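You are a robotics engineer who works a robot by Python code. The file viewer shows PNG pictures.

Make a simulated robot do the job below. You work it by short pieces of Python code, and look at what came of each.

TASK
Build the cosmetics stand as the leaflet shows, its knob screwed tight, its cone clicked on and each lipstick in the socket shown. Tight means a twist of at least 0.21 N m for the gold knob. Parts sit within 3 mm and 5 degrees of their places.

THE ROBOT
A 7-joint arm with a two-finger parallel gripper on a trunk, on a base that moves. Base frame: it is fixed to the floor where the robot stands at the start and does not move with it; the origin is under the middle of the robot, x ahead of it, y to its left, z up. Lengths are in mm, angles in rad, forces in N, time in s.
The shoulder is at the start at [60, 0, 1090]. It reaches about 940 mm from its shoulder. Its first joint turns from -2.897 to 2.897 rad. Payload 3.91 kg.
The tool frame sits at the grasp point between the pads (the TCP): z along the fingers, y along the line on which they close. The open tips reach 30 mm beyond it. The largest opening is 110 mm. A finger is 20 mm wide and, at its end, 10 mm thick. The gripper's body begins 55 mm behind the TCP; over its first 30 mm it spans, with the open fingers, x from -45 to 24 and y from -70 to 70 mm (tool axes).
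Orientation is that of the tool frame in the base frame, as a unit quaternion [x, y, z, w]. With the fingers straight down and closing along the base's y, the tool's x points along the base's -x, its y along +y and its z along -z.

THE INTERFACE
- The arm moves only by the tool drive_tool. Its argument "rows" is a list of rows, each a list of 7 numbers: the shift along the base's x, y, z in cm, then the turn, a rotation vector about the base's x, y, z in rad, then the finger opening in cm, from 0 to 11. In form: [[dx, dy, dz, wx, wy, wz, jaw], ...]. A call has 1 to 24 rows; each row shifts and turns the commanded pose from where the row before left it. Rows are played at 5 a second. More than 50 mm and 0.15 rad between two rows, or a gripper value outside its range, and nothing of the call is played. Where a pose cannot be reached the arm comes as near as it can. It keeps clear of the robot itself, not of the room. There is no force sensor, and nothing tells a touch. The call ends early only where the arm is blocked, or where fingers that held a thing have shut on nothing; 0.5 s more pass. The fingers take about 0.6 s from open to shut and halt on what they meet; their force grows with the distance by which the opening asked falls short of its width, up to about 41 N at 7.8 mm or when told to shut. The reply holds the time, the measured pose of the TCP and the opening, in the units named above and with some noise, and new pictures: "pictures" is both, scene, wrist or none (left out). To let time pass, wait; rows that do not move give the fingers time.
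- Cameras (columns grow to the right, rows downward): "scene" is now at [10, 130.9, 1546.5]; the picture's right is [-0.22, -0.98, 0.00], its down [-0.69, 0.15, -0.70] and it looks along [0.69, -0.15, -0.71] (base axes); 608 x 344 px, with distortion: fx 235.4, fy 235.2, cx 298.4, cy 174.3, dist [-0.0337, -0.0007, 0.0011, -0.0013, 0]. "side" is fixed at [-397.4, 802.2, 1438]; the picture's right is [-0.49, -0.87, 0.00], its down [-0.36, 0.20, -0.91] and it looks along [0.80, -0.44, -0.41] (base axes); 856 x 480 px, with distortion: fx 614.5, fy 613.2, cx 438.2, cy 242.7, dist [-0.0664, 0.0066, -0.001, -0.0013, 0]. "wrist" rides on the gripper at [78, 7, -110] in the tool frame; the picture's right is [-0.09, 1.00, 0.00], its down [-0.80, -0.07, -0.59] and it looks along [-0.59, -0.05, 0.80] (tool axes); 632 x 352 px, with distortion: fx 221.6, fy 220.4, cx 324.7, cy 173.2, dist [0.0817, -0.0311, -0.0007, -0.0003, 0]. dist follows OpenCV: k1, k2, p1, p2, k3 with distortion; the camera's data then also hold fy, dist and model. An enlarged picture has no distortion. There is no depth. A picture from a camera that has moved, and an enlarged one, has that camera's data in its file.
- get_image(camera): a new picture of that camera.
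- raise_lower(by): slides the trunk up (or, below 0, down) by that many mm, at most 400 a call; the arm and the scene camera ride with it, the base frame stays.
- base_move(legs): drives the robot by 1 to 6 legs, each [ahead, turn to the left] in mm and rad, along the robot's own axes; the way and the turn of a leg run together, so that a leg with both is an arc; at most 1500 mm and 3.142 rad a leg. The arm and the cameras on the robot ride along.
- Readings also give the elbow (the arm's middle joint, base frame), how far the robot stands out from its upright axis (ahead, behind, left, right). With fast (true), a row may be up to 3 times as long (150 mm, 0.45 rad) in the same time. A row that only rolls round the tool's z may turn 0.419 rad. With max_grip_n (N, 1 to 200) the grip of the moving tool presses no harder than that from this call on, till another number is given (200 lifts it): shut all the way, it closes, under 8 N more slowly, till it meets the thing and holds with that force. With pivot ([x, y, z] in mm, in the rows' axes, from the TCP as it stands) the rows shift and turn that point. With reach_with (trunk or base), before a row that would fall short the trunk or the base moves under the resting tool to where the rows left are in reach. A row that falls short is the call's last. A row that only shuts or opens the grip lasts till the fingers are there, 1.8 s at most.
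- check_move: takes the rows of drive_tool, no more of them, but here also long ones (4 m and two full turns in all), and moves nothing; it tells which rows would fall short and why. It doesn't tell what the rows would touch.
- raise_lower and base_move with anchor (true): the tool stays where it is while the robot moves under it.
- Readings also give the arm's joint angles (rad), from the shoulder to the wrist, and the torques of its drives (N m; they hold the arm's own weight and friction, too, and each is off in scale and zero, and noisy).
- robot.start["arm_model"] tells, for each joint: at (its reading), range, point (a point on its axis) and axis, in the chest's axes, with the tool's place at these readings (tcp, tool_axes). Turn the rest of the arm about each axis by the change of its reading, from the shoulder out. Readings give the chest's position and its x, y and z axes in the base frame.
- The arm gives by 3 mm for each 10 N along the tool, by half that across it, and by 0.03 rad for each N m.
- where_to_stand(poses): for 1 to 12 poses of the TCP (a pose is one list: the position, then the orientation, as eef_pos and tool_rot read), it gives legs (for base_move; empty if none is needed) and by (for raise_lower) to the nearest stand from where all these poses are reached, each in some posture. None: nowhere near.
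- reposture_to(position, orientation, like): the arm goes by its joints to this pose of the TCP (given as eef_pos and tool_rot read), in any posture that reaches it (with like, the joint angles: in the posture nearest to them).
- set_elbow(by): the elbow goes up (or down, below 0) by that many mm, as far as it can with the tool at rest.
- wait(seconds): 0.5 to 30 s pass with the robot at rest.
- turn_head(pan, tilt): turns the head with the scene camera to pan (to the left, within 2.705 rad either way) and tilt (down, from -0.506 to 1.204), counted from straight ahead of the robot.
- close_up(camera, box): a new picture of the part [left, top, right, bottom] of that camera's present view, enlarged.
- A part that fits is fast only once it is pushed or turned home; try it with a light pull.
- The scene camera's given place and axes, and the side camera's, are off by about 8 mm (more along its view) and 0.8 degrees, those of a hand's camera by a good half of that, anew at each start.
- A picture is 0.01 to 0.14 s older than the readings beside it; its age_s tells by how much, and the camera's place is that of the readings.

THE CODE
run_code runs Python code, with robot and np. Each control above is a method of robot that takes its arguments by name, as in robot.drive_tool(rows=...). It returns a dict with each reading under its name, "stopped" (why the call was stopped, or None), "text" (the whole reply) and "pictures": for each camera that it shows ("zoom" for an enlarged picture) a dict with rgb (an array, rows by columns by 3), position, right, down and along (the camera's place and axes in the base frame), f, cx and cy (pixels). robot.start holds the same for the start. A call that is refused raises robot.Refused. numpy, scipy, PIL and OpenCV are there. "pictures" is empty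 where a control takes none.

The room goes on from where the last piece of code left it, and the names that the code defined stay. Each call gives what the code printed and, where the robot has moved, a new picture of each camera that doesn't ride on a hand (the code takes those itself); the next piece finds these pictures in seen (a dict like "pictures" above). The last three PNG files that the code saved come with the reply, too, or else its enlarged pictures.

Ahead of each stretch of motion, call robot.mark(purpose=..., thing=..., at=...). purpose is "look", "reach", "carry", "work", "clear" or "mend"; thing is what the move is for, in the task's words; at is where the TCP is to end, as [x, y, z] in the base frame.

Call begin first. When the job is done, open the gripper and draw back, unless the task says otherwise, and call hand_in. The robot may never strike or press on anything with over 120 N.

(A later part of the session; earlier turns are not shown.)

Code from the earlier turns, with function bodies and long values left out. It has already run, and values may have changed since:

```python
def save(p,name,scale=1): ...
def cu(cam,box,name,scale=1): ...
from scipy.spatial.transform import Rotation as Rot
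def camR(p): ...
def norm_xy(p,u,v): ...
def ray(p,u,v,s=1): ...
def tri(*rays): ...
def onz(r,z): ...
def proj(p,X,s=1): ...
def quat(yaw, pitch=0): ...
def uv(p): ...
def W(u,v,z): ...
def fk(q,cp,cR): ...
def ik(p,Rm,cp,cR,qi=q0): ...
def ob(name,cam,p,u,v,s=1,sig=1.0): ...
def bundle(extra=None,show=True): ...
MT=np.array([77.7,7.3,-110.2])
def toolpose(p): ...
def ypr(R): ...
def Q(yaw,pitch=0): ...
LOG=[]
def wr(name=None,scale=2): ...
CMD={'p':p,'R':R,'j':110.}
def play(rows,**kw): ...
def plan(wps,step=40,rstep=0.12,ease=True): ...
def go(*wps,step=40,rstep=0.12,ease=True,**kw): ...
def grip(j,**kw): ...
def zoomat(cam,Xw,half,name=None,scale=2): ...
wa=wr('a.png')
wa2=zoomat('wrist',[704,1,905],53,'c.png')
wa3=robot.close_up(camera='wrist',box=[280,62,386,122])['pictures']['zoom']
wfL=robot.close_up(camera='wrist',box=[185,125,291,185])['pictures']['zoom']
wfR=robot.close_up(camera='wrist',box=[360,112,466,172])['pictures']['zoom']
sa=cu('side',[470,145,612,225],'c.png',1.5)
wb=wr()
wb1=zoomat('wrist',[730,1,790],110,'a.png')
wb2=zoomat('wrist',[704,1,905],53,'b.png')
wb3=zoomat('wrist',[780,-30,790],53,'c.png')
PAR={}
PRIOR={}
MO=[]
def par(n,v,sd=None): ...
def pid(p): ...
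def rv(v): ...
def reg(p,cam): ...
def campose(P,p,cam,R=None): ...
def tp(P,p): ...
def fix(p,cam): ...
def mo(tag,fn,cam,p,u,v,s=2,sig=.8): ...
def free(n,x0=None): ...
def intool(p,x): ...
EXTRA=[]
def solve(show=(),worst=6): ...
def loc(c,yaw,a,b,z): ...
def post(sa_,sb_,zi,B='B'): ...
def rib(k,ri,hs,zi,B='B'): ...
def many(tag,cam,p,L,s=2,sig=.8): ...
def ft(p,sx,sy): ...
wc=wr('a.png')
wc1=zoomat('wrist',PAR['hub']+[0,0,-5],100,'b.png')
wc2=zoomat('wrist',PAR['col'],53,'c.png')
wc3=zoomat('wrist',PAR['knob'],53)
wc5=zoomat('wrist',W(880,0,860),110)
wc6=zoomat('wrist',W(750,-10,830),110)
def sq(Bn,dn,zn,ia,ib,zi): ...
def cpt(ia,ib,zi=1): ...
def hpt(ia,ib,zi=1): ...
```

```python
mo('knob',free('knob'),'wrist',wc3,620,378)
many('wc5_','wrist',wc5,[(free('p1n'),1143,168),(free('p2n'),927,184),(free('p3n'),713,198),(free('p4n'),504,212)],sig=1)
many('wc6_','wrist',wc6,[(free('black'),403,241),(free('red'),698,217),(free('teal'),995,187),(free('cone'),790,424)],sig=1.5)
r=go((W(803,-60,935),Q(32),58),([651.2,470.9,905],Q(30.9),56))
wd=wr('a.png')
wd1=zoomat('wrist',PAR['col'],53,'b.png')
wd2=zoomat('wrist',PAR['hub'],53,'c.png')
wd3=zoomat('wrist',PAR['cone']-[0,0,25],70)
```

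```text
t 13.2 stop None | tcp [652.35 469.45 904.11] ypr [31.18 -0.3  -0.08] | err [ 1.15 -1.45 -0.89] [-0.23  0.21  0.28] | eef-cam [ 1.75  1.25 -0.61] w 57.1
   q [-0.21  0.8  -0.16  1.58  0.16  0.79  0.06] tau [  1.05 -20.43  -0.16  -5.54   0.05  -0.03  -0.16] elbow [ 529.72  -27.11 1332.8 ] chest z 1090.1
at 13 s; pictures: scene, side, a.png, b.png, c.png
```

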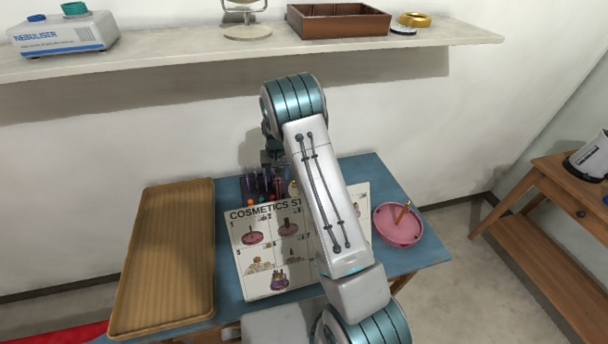

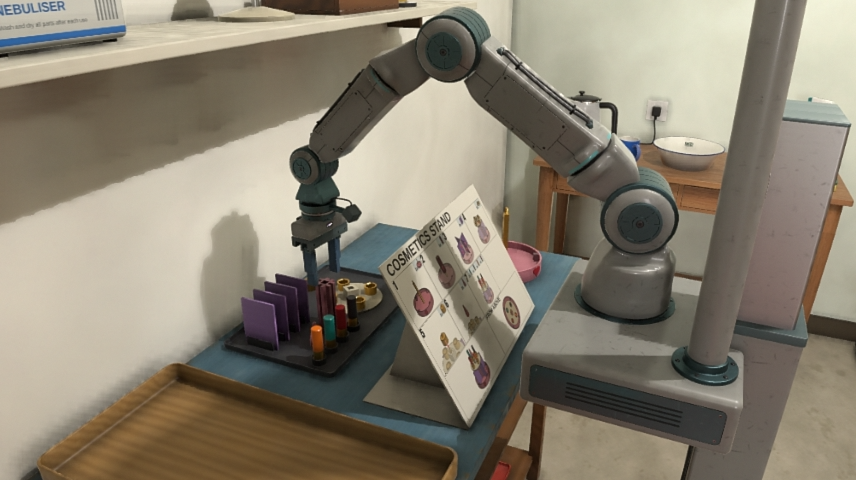

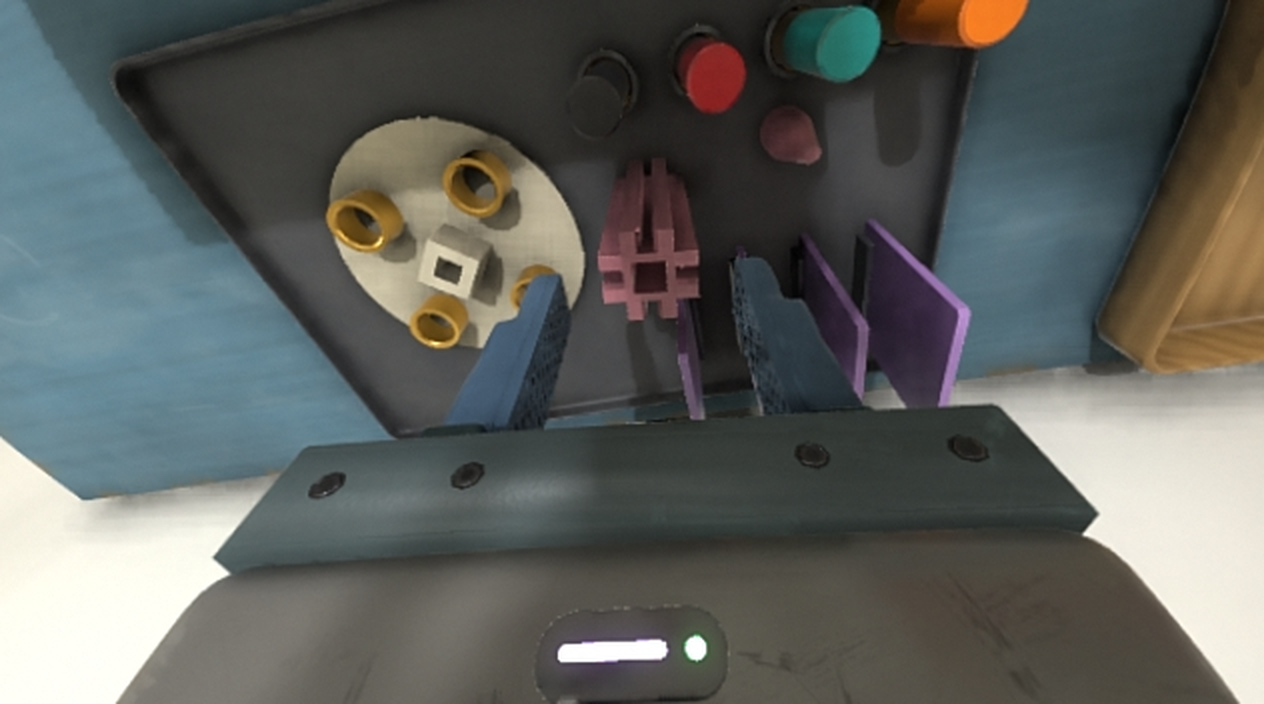

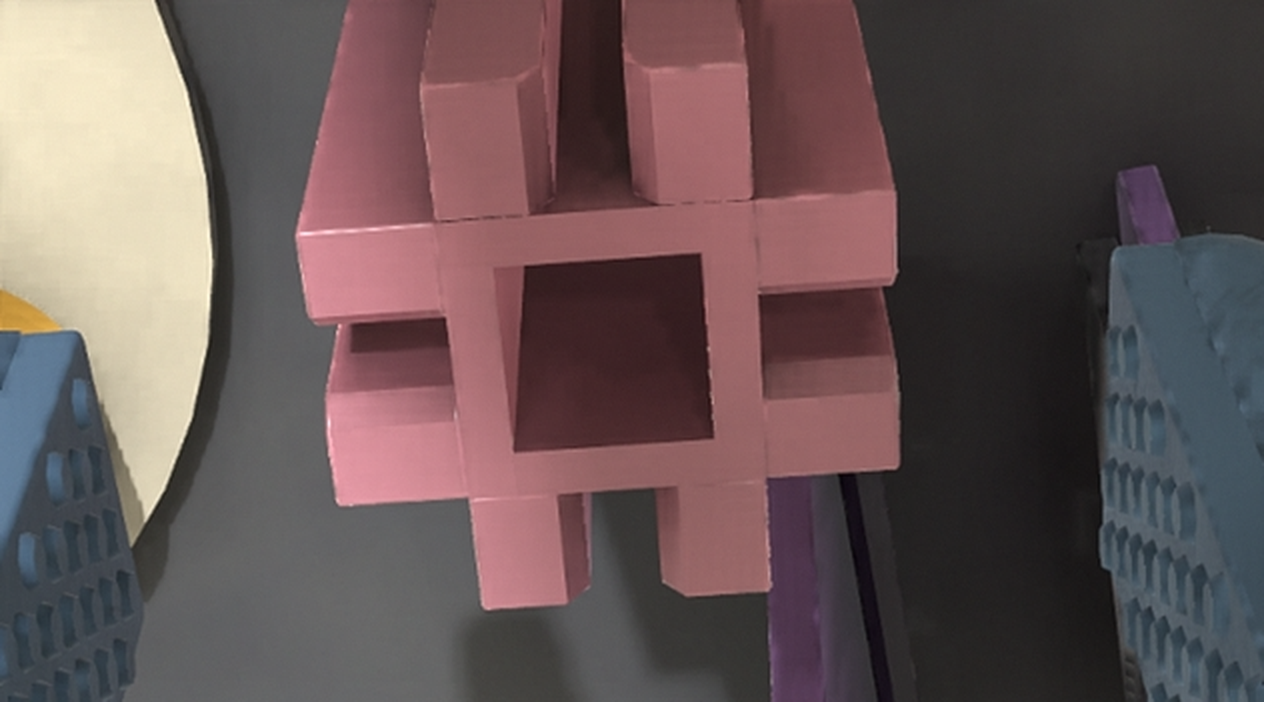

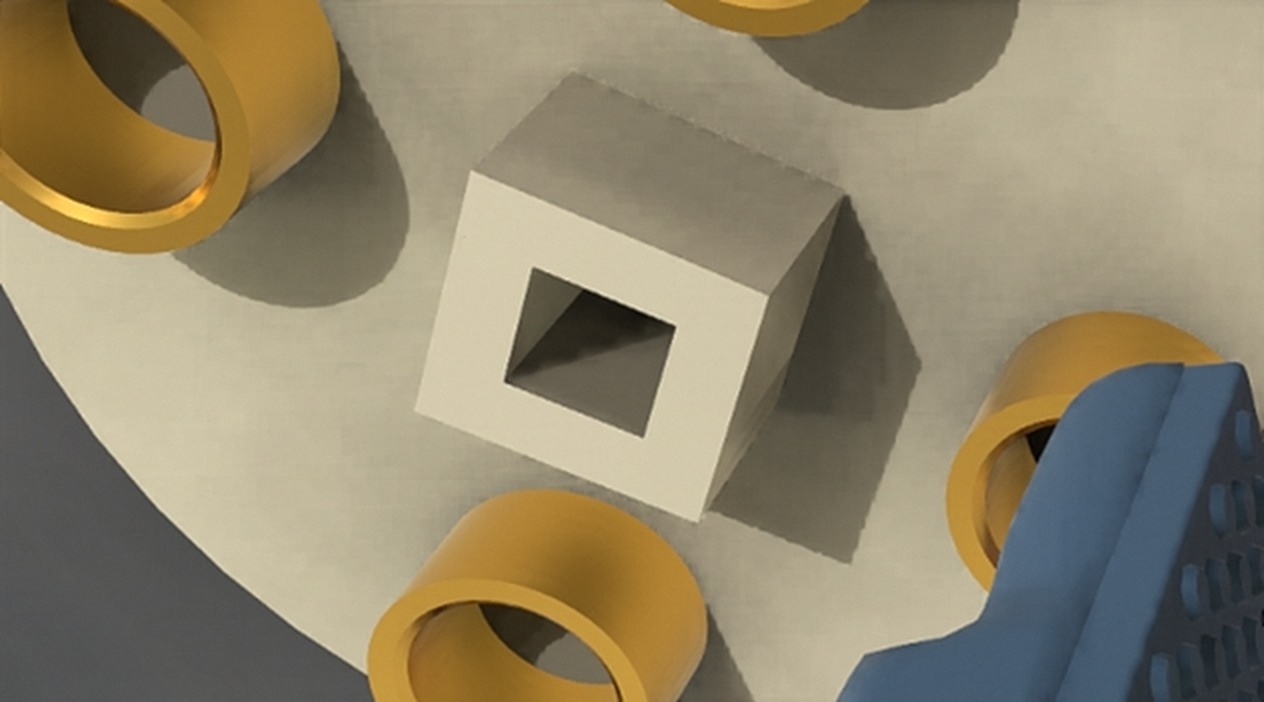

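```python
def fkr(r_):
    cR=np.array(r_['chest axes']).T;u,s,vt=np.linalg.svd(cR)
    x,Rm,_=fk(r_['joint angles'],r_['chest position'],u@vt);return x,Rot.from_matrix(Rm)
def fused(L):
    r_,p_,R_,c_=L;x,Rf=fkr(r_)
    return .3*p_+.3*np.array(r_['eef_pos'])+.4*x,Rot.concatenate([R_,Rot.from_quat(r_['tool_rot']),Rf]).mean([.3,.3,.4])
def setprior(w,L=None):
    L=L or LOG[-1];p,R=fused(L);k=reg(w,'wrist')
    m=np.r_[p+R.as_matrix()@MT-w['position'],(R*L[2].inv()).as_rotvec()];PRIOR[k]=(m,np.array([.45]*3+[.0013]*3));PAR[k]=m.copy()
for w,L in zip([wa,wb,wc,wd],LOG):
    setprior(w,L);r_,p_,R_,c_=L;x,Rf=fkr(r_);print(np.array(r_['eef_pos'])-c_['p'],p_-c_['p'],x-c_['p'],ypr(Rot.from_quat(r_['tool_rot'])),ypr(R_),ypr(Rf))
many('wd1_','wrist',wd1,[(cpt(-1,-1),494,268),(cpt(-1,1),701,253),(cpt(1,1),714,438),(cpt(1,-1),513,452),(cpt(-2,-2),434,222),(cpt(-2,2),754,199),(cpt(2,2),767,478),(cpt(2,-2),468,498),(cpt(-3,-2),419,85),(cpt(-3,2),747,61),(cpt(-2,3),896,189),(cpt(2,3),900,468),(cpt(3,2),772,590),(cpt(3,-2),482,610),(cpt(2,-3),336,506),(cpt(-2,-3),295,232)])
many('wd2_','wrist',wd2,[(hpt(-2,-2),472,171),(hpt(-2,2),768,296),(hpt(2,2),698,521),(hpt(2,-2),415,410),(hpt(-1,-1),533,267),(hpt(-1,1),677,326),(hpt(1,1),644,438),(hpt(1,-1),504,382),(hpt(-2,-2,0),572,70),(hpt(-2,2,0),846,191)])
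par('Fo',[.9],[1.]) # visible pad face beyond half the opening
def ftw(p,sx,sy,w): return intool(p,lambda P:np.array([sx*P['F'][0],sy*(w/2+P['F'][1]-54.95),P['F'][2]]))
many('wdf','wrist',wd1,[(ftw(wd,1,-1,57.1),81,330),(ftw(wd,1,1,57.1),1111,247)],sig=1.5)
solve(('cal_w','B','F','C','H','knob','pose'),8)
t,R=tp(PAR,wd);print(t,ypr(Rot.from_matrix(R)),'col in tool',R.T@(cpt(0,0)(PAR)-t))
```

```text
[-0.1  0.3 -0.5] [-0.38  1.26 -1.77] [-0.3   0.46 -1.33] [-0.12 -0.34 -0.23] [ 0.02 -0.3  -0.24] [ 0.1  -0.41 -0.23]
[1.9 0.9 0.1] [ 1.7  -0.2   0.49] [2.02 0.25 0.53] [15.06 -0.36 -0.07] [14.92 -0.3   0.  ] [14.88 -0.17 -0.05]
[-0.91 -1.09 -0.1 ] [-0.03 -0.85  0.4 ] [-0.67 -1.71 -0.72] [38.17 -0.44 -0.21] [38.15 -0.47 -0.23] [38.06 -0.55 -0.22]
[ 2.9 -0.2 -1.5] [ 1.15 -1.45 -0.89] [ 0.68 -0.93 -2.46] [30.96 -0.25 -0.05] [31.18 -0.3  -0.08] [31.24 -0.47 -0.01]
cal_wrist [-0.63  0.25  3.4   0.46  0.1  -0.05] sd [0.2  1.04 1.51 0.07 0.07 0.06]
pose_10.0_130.9_1546.5 [ 0.21 -0.08 -0.28 -0.06  0.    0.01] sd [0.68 0.67 0.69 0.09 0.09 0.09]
knob [824.08 454.04 789.72] sd [1.04 0.72 2.22]
pose_-397.4_802.2_1438.0 [ 0.  0.  0. -0. -0.  0.] sd [0.01 0.01 0.01 0.   0.   0.  ]
pose_111.9_170.0_1546.5 [-0.28 -0.14  0.19  0.04  0.02 -0.04] sd [0.69 0.68 0.68 0.09 0.09 0.09]
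pose_377.2_-138.0_1146.5 [ 0.03  0.04  0.07  0.   -0.02  0.02] sd [0.48 0.48 0.49 0.08 0.08 0.08]
B [700.5    0.54 -22.09] sd [0.49 0.36 0.09]
Bz [774.53 791.97 903.71 918.14] sd [2.14 2.09 1.91 1.88]
Bd [ 5.88 75.08 87.02  6.3   2.53] sd [0.04 0.27 0.31 0.05 0.11]
pose_552.5_-16.0_1108.8 [ 0.42 -0.41  0.86  0.01  0.02 -0.  ] sd [0.37 0.36 0.39 0.05 0.06 0.06]
pose_660.3_9.0_1103.1 [ 0.02  0.18 -0.43 -0.06  0.   -0.05] sd [0.37 0.35 0.4  0.06 0.05 0.07]
F [ 9.65 55.87 29.76] sd [0.1  0.19 1.73]
C [651.44 470.54  30.7 ] sd [0.48 0.54 0.11]
Cz [764.33 863.76] sd [2.09 1.9 ]
Cd [ 6.32  9.5  17.98] sd [0.04 0.04 0.07]
pose_637.2_352.2_1061.2 [-0.82  0.01 -0.66  0.05  0.09  0.05] sd [0.37 0.4  0.36 0.07 0.06 0.06]
H [727.94 388.96  -0.71] sd [0.59 0.47 0.15]
Hz [768.23 792.35 786.03] sd [2.05 1.99 2.01]
Hd [ 6.37 13.04 46.24] sd [0.05 0.06 0.2 ]
pose_582.5_435.9_1014.7 [ 0.18  1.17 -0.95  0.1   0.13 -0.  ] sd [0.38 0.45 0.35 0.08 0.07 0.06]
Fo [0.9] sd [1.]
rms 0.8719489954052236 [('wfR_0', 'wrist', 3.1), ('wc2_6', 'wrist', 2.7), ('wfR_2', 'wrist', 2.6), ('wfR_3', 'wrist', 2.4), ('wb1_0', 'wrist', 2.2), ('tc', 'wrist', 2.2), ('knob', 'wrist', 2.1), ('lTL', 'scene', 1.8)]
[652.27 470.82 903.06] [31.18 -0.36  0.07] col in tool [ 0.61  0.14 39.31]
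at 13 s; pictures: none, as the robot has not moved
```

```python
r=go(([650.8,470.7,868.5],Q(30.5,0.2),52),step=20)
r=grip(0,max_grip_n=20)
robot.mark(purpose='carry',thing='pink column',at=[700.5,0.5,879])
we=wr('a.png')
```

```text
t 14.0 stop None | tcp [651.91 469.06 868.36] ypr [30.65  0.19 -0.04] | err [ 1.11 -1.64 -0.14] [-0.04 -0.01  0.15] | eef-cam [-0.61  0.64  0.84] w 51.8
   q [-0.21  0.85 -0.15  1.59  0.17  0.71  0.07] tau [ -0.33 -20.32  -0.55  -5.5    0.13  -0.09  -0.09] elbow [ 546.28  -26.24 1312.8 ] chest z 1090.1
t 15.3 stop None | tcp [651.75 469.45 867.99] ypr [30.64  0.21 -0.04] | err [ 0.95 -1.25 -0.51] [-0.03 -0.03  0.14] | eef-cam [-0.65  0.55  0.81] w 35.7
   q [-0.21  0.85 -0.15  1.59  0.17  0.71  0.07] tau [ -0.05 -19.65  -0.34  -5.9    0.05   0.04  -0.03] elbow [ 546.28  -26.24 1312.8 ] chest z 1090.1
at 15 s; pictures: scene, side, a.png
```

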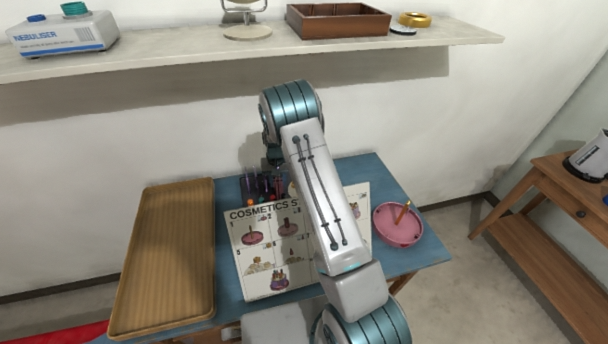

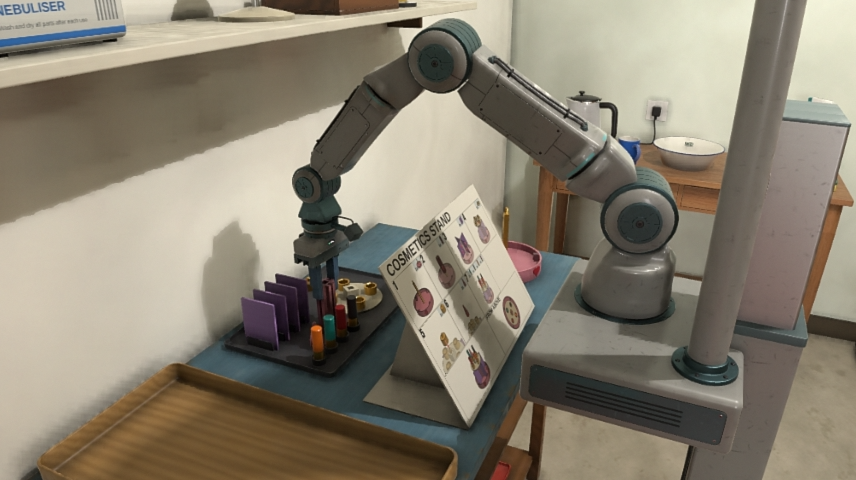

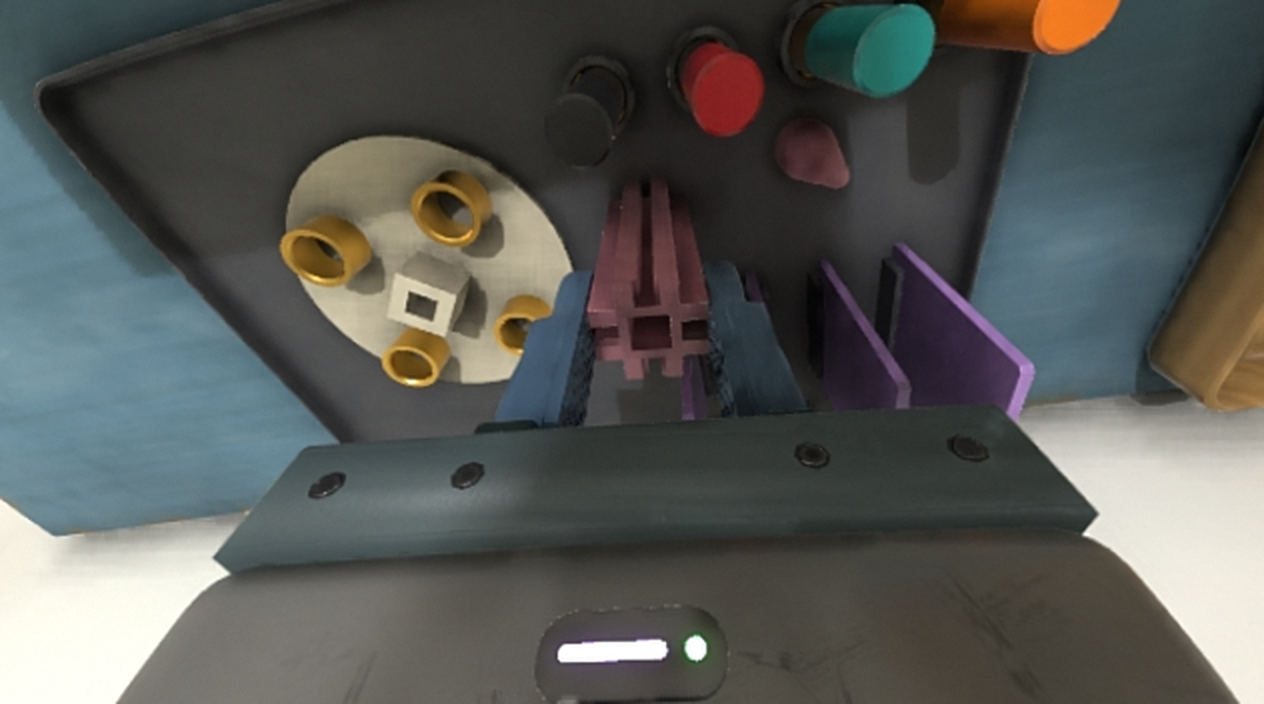

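```python
setprior(we)
we1=zoomat('wrist',W(755,15,825),130)
r=go(([650.8,470.7,900],None),(W(797,-50,965),Q(28)),(W(750,-190,1020),Q(12)),(W(670,-360,1036),Q(-8)),([700.5,0.5,1030],Q(-22.1)))
wf=wr();setprior(wf)
t,R=tp(PAR,wf)
wf1=zoomat('wrist',t+[0,0,-5],53,'a.png')
wf2=zoomat('wrist',t+[0,0,-140],60,'b.png')
sf=zoomat('side',[700,0,945],72,'c.png',1.5)
wf3=zoomat('wrist',[700,0,790],120)
```

```text
t 19.2 stop None | tcp [ 701.51    1.62 1029.84] ypr [-22.17  -0.05  -0.02] | err [ 1.01  1.12 -0.16] [ 0.    0.05 -0.07] | eef-cam [ 1.69 -1.02 -0.34] w 35.7
   q [ 0.4   0.46 -0.53  1.84  0.28  0.93 -0.05] tau [ -0.39 -15.07  -0.98  -6.44   0.07  -0.09  -0.06] elbow [ 404.89 -174.66 1415.2 ] chest z 1089.6
at 19 s; pictures: scene, side, a.png, b.png, c.png
```

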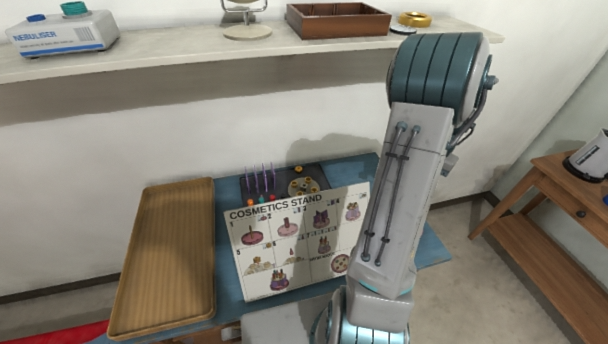

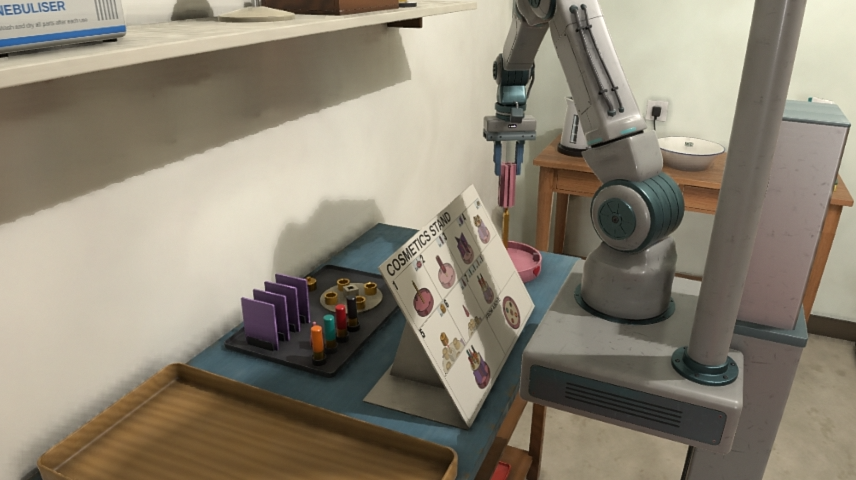

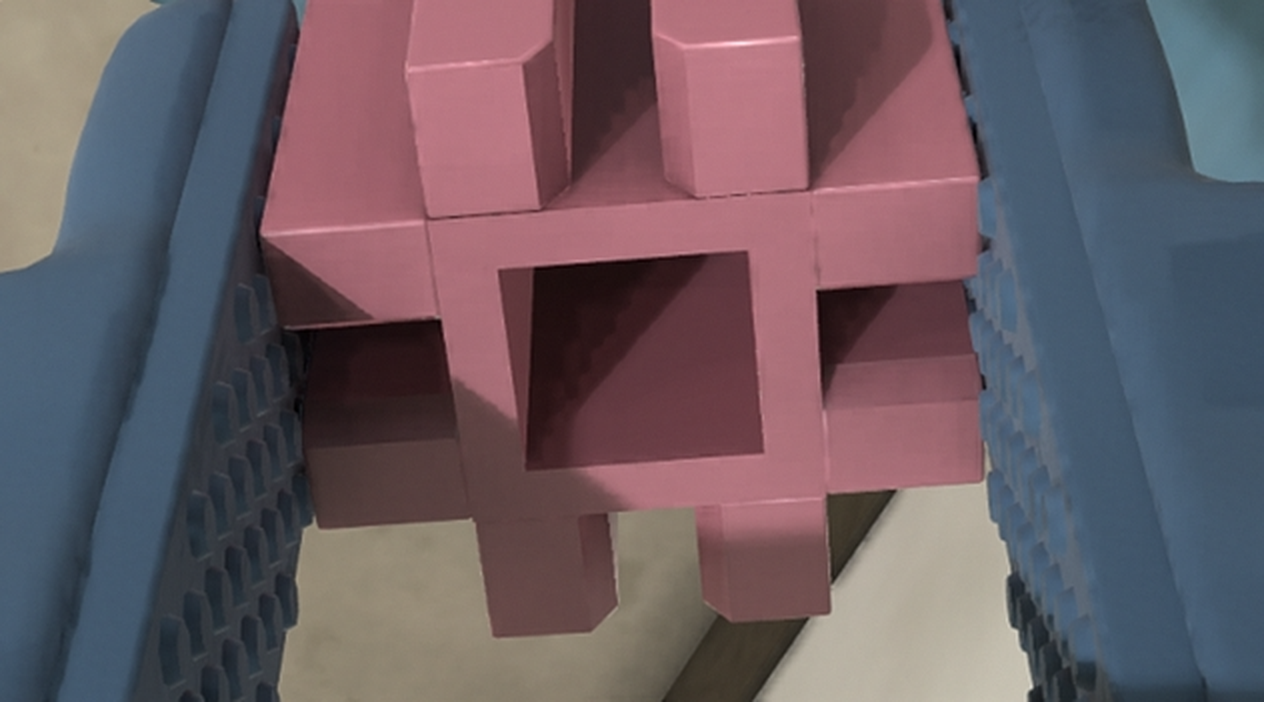

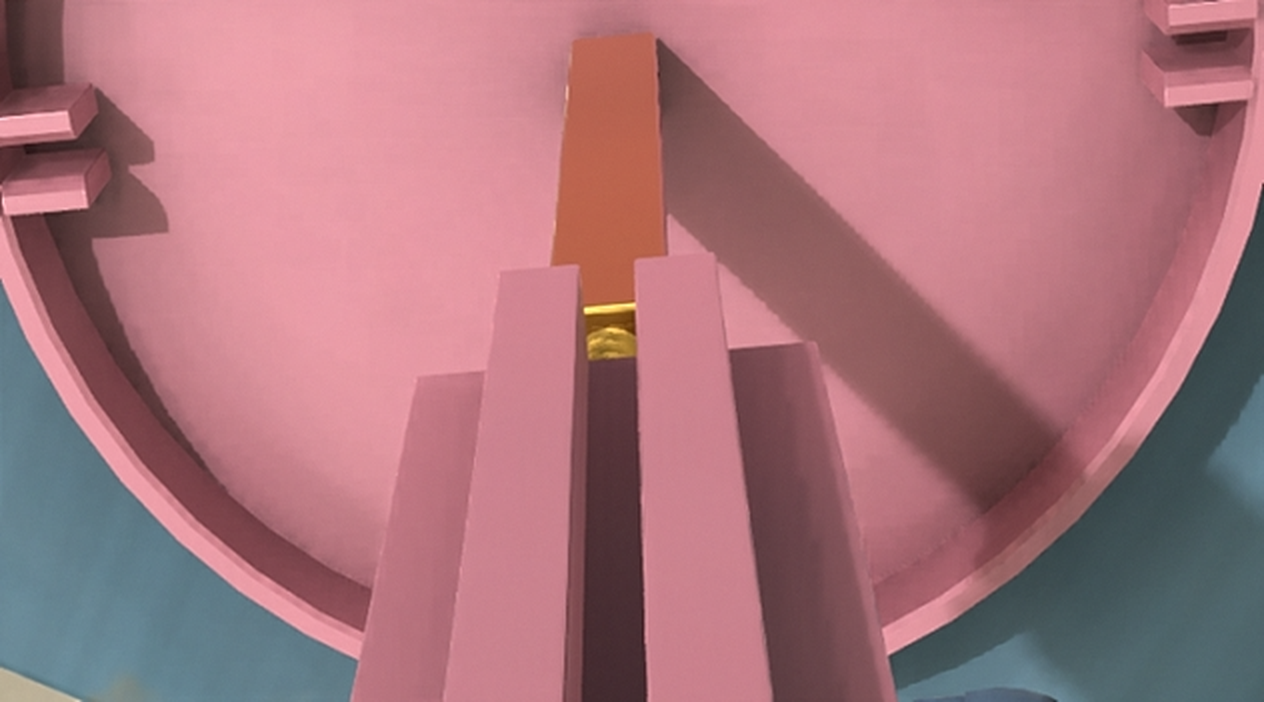

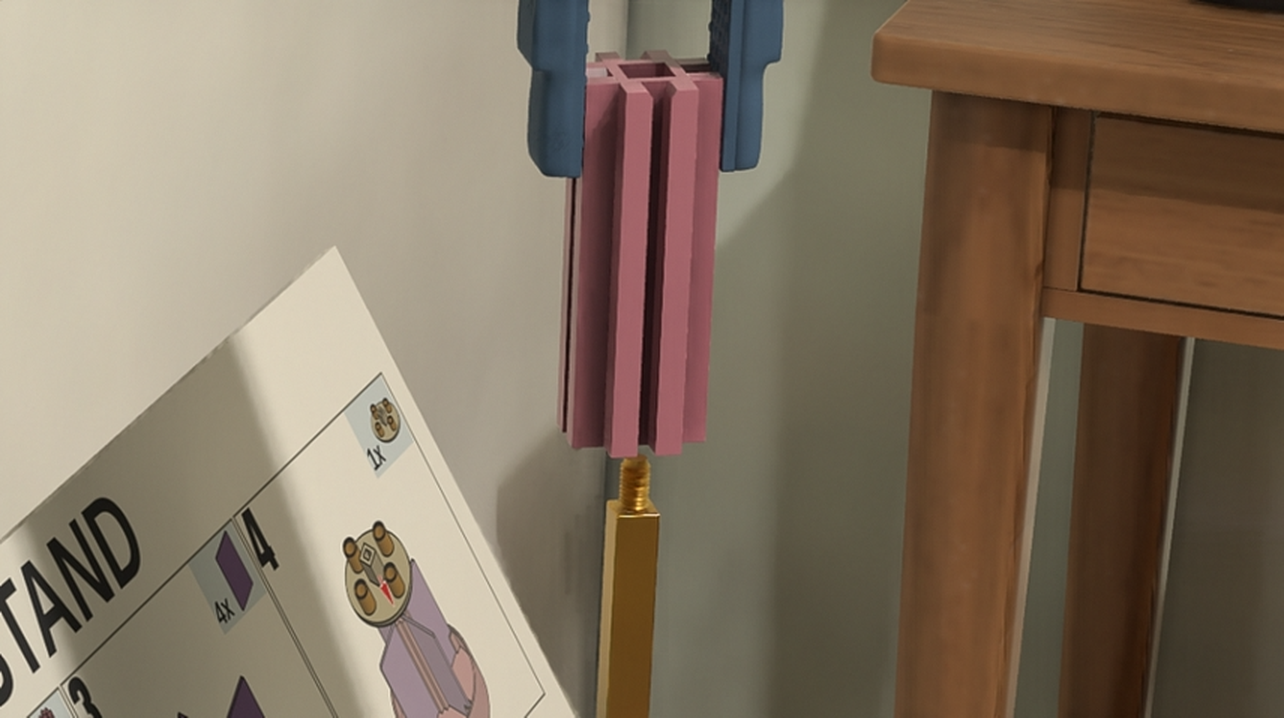

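```python
PAR['Cd']=np.r_[PAR['Cd'],2.5]
def held(n,fn): # pose n = x,y,z,yaw,tilt about x,tilt about y (deg)
    def f(P):
        q=P[n];return q[:3]+rv(np.radians([q[4],q[5],0]))@loc([0,0],q[3],*fn(P))
    return f
def cl(ia,ib,zi=1): return lambda P:(np.sign(ia)*P['Cd'][abs(ia)-1],np.sign(ib)*P['Cd'][abs(ib)-1],P['Cz'][zi]-P['Cz'][0])
par('hC',[700.5,.5,926,-22,0,0]);h=lambda *a:held('hC',cl(*a))
many('wf1_','wrist',wf1,[(h(-1,-1),498,269),(h(-1,1),748,250),(h(1,1),764,452),(h(1,-1),526,471),(h(-2,-2),426,218),(h(-2,2),812,189),(h(2,2),827,495),(h(2,-2),472,519),(h(-3,-2),405,68),(h(-3,2),802,37),(h(-2,3),978,176),(h(2,3),985,482),(h(3,2),833,613),(h(3,-2),493,638),(h(2,-3),317,529),(h(-2,-3),259,232)])
many('wf2_','wrist',wf2,[(h(-3,-2,0),499,271),(h(-3,-4,0),579,265),(h(-3,4,0),635,259),(h(-3,2,0),716,252),(h(-2,-3,0),416,378),(h(-2,3,0),817,341),(post(-1,-1,0),571,40),(post(-1,1,0),656,33),(rib(3,1,3,1),87,208),(rib(3,2,3,1),3,215),(rib(3,1,-3,0),93,84),(rib(1,1,-3,1),1166,107),(rib(1,2,-3,1),1251,99),(post(-1,0,2),609,305)])
many('sf_','side',sf,[(h(-3,2,0),609,458),(h(-3,-2,0),681,454),(h(-2,-3,0),705,441),(h(-2,3,0),571,448),(post(-1,1,2),616,515),(post(-1,-1,2),660,513),(h(0,0),645,70)],1.5)
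solve(('cal_w','B','F','C','hC'),8)
t,R=tp(PAR,wf);print(t,ypr(Rot.from_matrix(R)),'bottom-post',PAR['hC'][:3]-post(0,0,2)(PAR))
```

```text
cal_wrist [-0.64  0.5   3.49  0.47  0.09 -0.05] sd [0.18 1.05 1.5  0.06 0.06 0.06]
B [700.18   0.55 -22.09] sd [0.42 0.32 0.09]
Bz [776.2  793.59 904.71 918.97] sd [2.   1.97 1.86 1.86]
Bd [ 5.87 74.7  86.57  6.27  2.52] sd [0.03 0.19 0.22 0.04 0.1 ]
F [ 9.62 55.75 29.35] sd [0.1  0.16 1.75]
C [651.97 469.77  30.67] sd [0.42 0.43 0.11]
Cz [764.4  864.05] sd [1.91 1.86]
Cd [ 6.32  9.51 17.96  2.46] sd [0.03 0.03 0.05 0.1 ]
Fo [0.9] sd [1.]
hC [702.83   0.68 925.2  -22.15  -0.17   0.43] sd [0.41 0.32 1.85 0.12 0.07 0.09]
rms 0.8934696966704124 [('wfR_0', 'wrist', 3.2), ('wfR_2', 'wrist', 2.6), ('wc2_6', 'wrist', 2.5), ('wfR_3', 'wrist', 2.4), ('tc', 'wrist', 2.3), ('wb1_0', 'wrist', 2.3), ('knob', 'wrist', 2.2), ('wf2_13', 'wrist', 1.9)]
[ 702.81    1.1  1029.61] [-22.12  -0.1   -0.  ] bottom-post [ 2.65  0.14 20.49]
at 19 s; pictures: none, as the robot has not moved
```

```python
def corr(d,rot_deg=(0,0,0),about=None):
    dR=Rot.from_rotvec(np.radians(rot_deg));p=CMD['p']+d
    if about is not None: p=p+(np.array(about)-dR.apply(about))
    return p,dR*CMD['R']
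p,R=corr([-2.2,-0.1,0],(0.15,-0.4,0),[0,0,-104])
r=go((p+[0,0,-5],R),(p+[0,0,-17.5],R),step=6)
wg=wr();setprior(wg);t,R=tp(PAR,wg)
wg2=zoomat('wrist',t+[0,0,-140],64,'b.png')
sg=zoomat('side',[700,0,935],72,'c.png',1.5)
```

```text
t 20.4 stop None | tcp [ 699.12    1.24 1013.01] ypr [-22.     0.33   0.31] | err [1.54 1.11 0.51] [ 0.01 -0.02  0.1 ] | eef-cam [ 1.68 -1.04 -1.21] w 35.7
   q [ 0.42  0.47 -0.51  1.87  0.3   0.87 -0.07] tau [  0.24 -15.03  -1.04  -6.38   0.03  -0.03  -0.07] elbow [ 411.69 -178.81 1412.5 ] chest z 1089.6
at 20 s; pictures: scene, side, b.png, c.png
```

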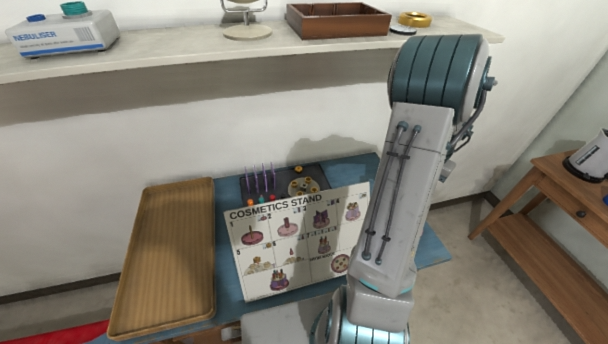

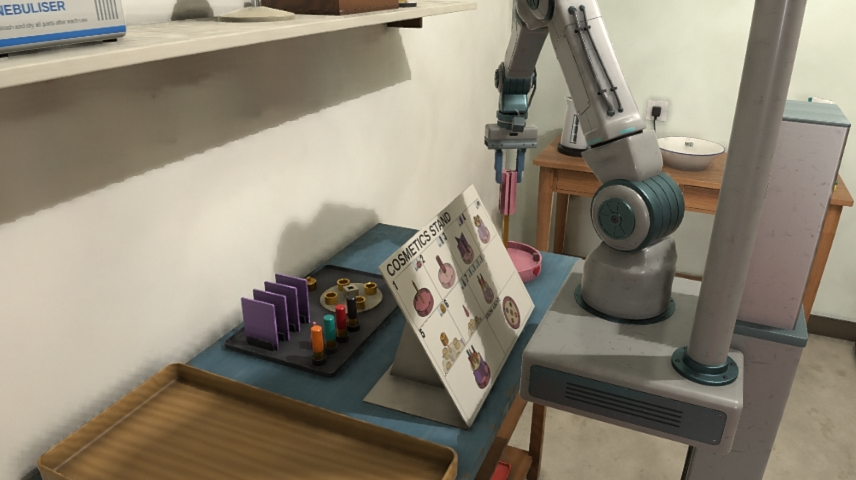

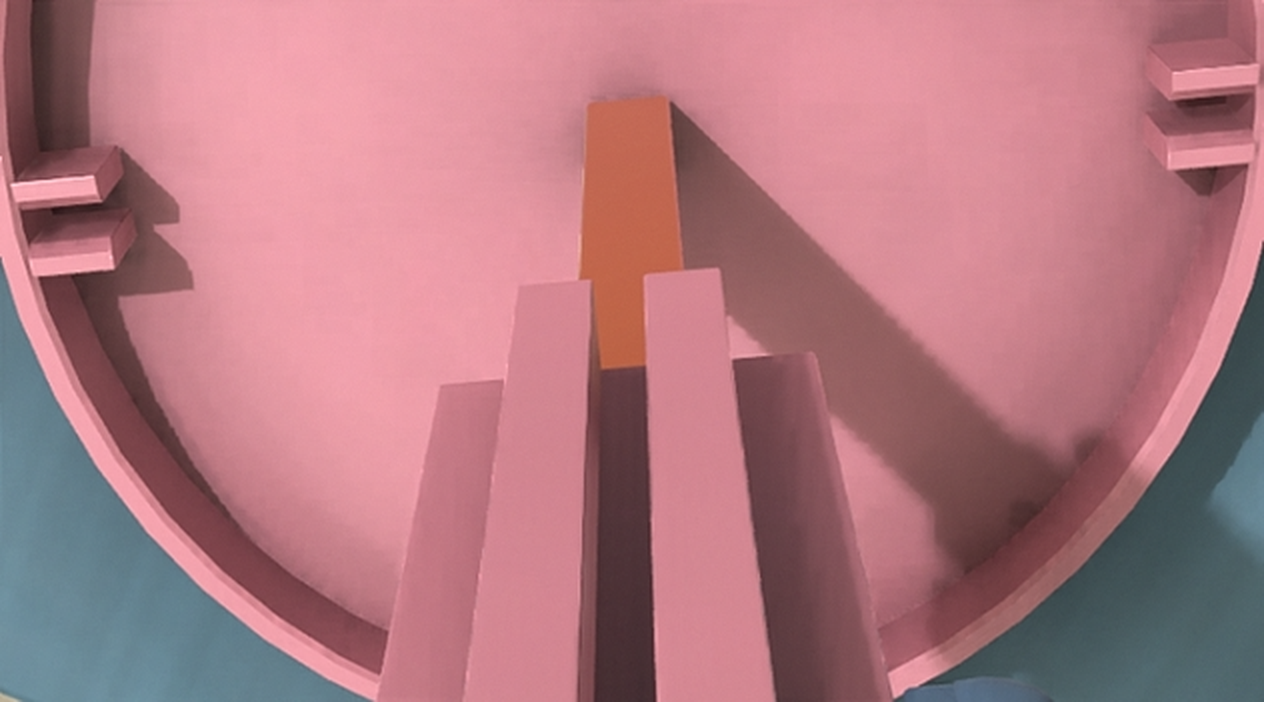

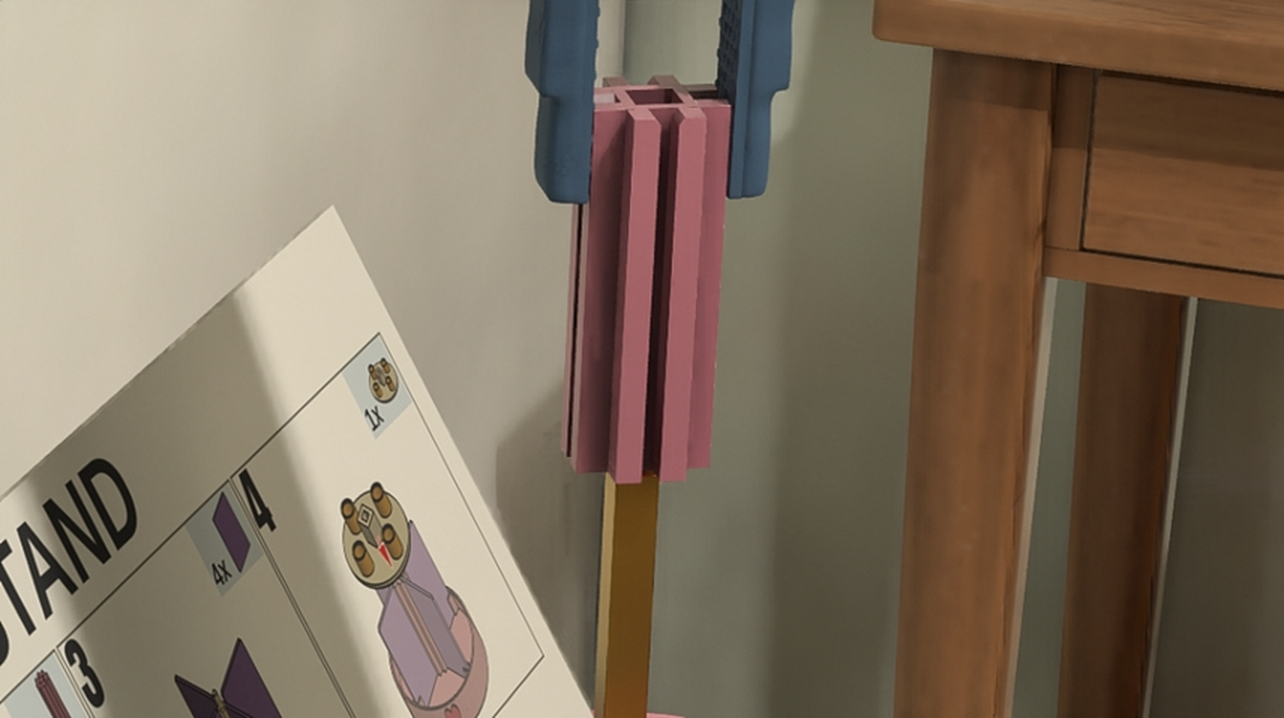

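```python
def rides(fn,w_from,w_to):
    def f(P):
        t,R=tp(P,w_from);t2,R2=tp(P,w_to);return t2+R2@(R.T@(fn(P)-t))
    return f
g=lambda *a:rides(held('hC',cl(*a)),wf,wg)
many('wg2_','wrist',wg2,[(g(-3,-2,0),518,286),(g(-3,-4,0),592,280),(g(-3,4,0),645,274),(g(-3,2,0),720,268),(g(-2,-3,0),440,386),(g(-2,3,0),815,351),(post(-1,-1,0),587,103),(post(-1,1,0),670,96),(rib(3,1,3,1),115,269),(rib(3,2,3,1),34,276),(rib(3,1,-3,0),119,145),(rib(3,1,-3,1),96,176),(rib(1,1,-3,1),1169,170),(rib(1,2,-3,1),1253,163),(rib(1,1,3,1),1172,71),(rib(1,1,3,0),1148,45)])
many('sg_','side',sg,[(g(-3,2,0),614,485),(g(-3,-2,0),686,480),(g(-2,-3,0),709,467),(g(-2,3,0),576,473),(g(0,0),653,96)],1.5)
solve(('cal_w','B','hC'),8)
t,R=tp(PAR,wg);print(t,ypr(Rot.from_matrix(R)),'bottom-post',g(0,0,0)(PAR)-post(0,0,2)(PAR),'top',g(0,0,1)(PAR)-post(0,0,2)(PAR))
```

```text
cal_wrist [-0.63  0.7   3.19  0.47  0.08 -0.06] sd [0.17 1.07 1.51 0.06 0.06 0.06]
B [700.2    0.65 -22.06] sd [0.38 0.29 0.08]
Bz [776.38 793.82 904.98 919.23] sd [2.02 1.98 1.88 1.88]
Bd [ 5.87 74.69 86.56  6.29  2.52] sd [0.03 0.18 0.21 0.04 0.1 ]
hC [702.93   0.77 925.37 -22.13  -0.18   0.41] sd [0.38 0.29 1.87 0.12 0.07 0.08]
rms 0.889822275464169 [('wfR_0', 'wrist', 3.2), ('wfR_2', 'wrist', 2.7), ('wc2_6', 'wrist', 2.5), ('knob', 'wrist', 2.4), ('wfR_3', 'wrist', 2.3), ('tc', 'wrist', 2.3), ('wb1_0', 'wrist', 2.2), ('wf2_13', 'wrist', 1.9)]
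[ 699.35    0.36 1012.15] [-22.09   0.28   0.37] bottom-post [ 0.13 -0.38  2.89] top [ -0.    -0.42 102.69]
at 20 s; pictures: none, as the robot has not moved
```

```python
p=CMD['p']+[-0.1,0.35,0]
r=go((p+[0,0,-1.5],None),(p+[0,0,-8],None),step=3)
wh=wr();t,R=tp(PAR,wh)
wh1=zoomat('wrist',t+[0,0,-5],53,'a.png')
sh=zoomat('side',[700,0,935],72,'c.png',1.5)
```

```text
t 21.5 stop None | tcp [ 698.21    1.47 1004.89] ypr [-22.09   0.4    0.47] | err [0.73 0.99 0.39] [ 0.14 -0.15  0.01] | eef-cam [ 0.29 -1.27 -0.49] w 35.7
   q [ 0.42  0.48 -0.5   1.88  0.31  0.85 -0.08] tau [  0.57 -15.37  -1.17  -6.1    0.03   0.19  -0.14] elbow [ 409.77 -180.73 1411.6 ] chest z 1089.6
at 22 s; pictures: scene, side, a.png, c.png
```

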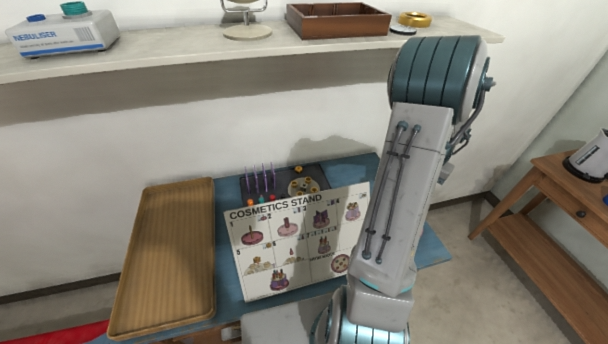

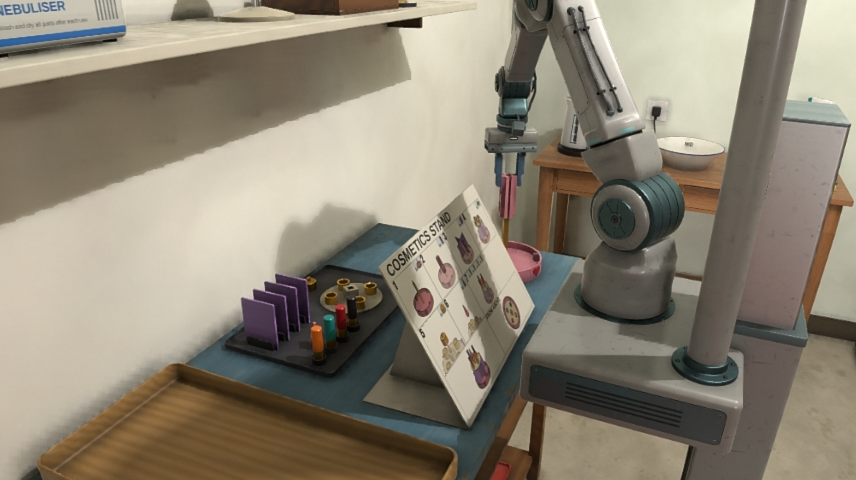

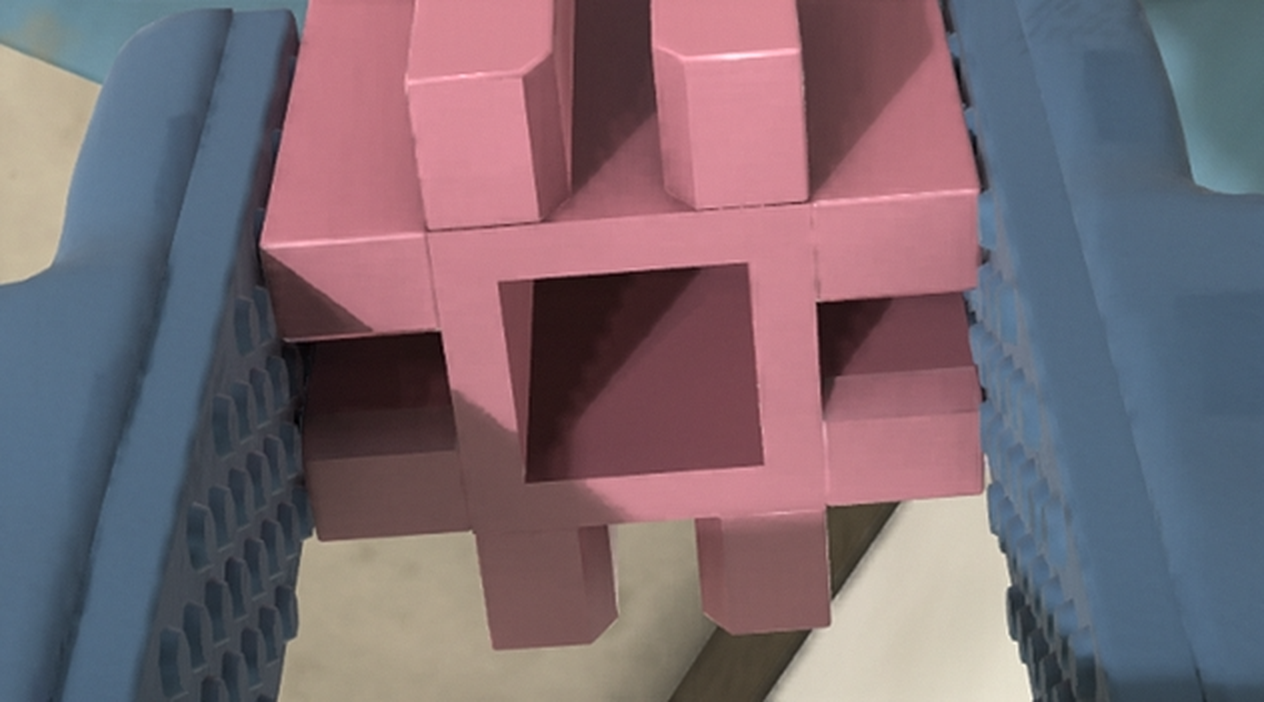

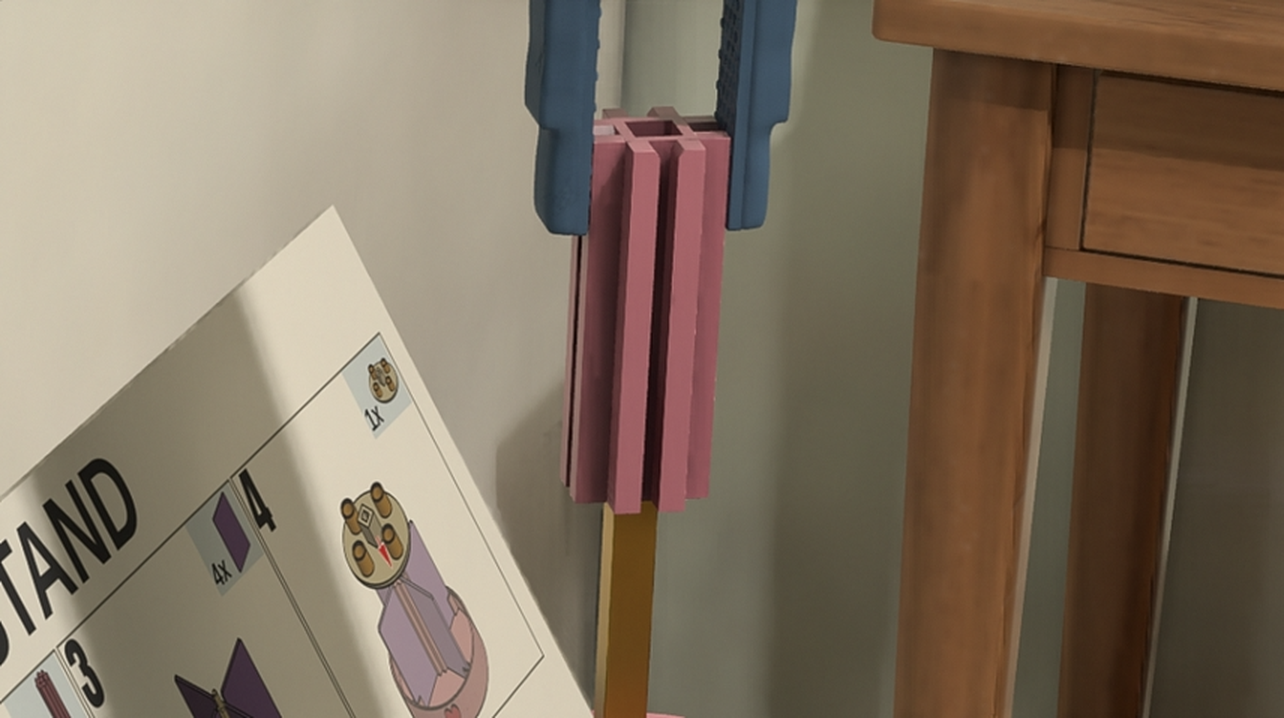

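```python
p=CMD['p'].copy()
r=go((p+[0.3,0,-118],None),(p+[0.3,0,-124.3],None),step=12)
wi=wr('a.png');setprior(wi);t,R=tp(PAR,wi)
wi1=zoomat('wrist',[700,0,785],110,'b.png')
si=zoomat('side',[700,0,860],90,'c.png',1.5)
```

```text
t 24.2 stop None | tcp [699.28   0.86 882.04] ypr [-22.05   0.44   0.45] | err [1.5  0.38 1.84] [ 0.11 -0.17  0.05] | eef-cam [ 0.12 -1.86 -0.34] w 35.7
   q [ 0.53  0.7  -0.37  1.93  0.45  0.58 -0.19] tau [ -0.36 -13.16  -1.55  -2.02  -0.17   0.75  -0.06] elbow [ 455.49 -231.82 1357.9 ] chest z 1089.7
at 24 s; pictures: scene, side, a.png, b.png, c.png
```

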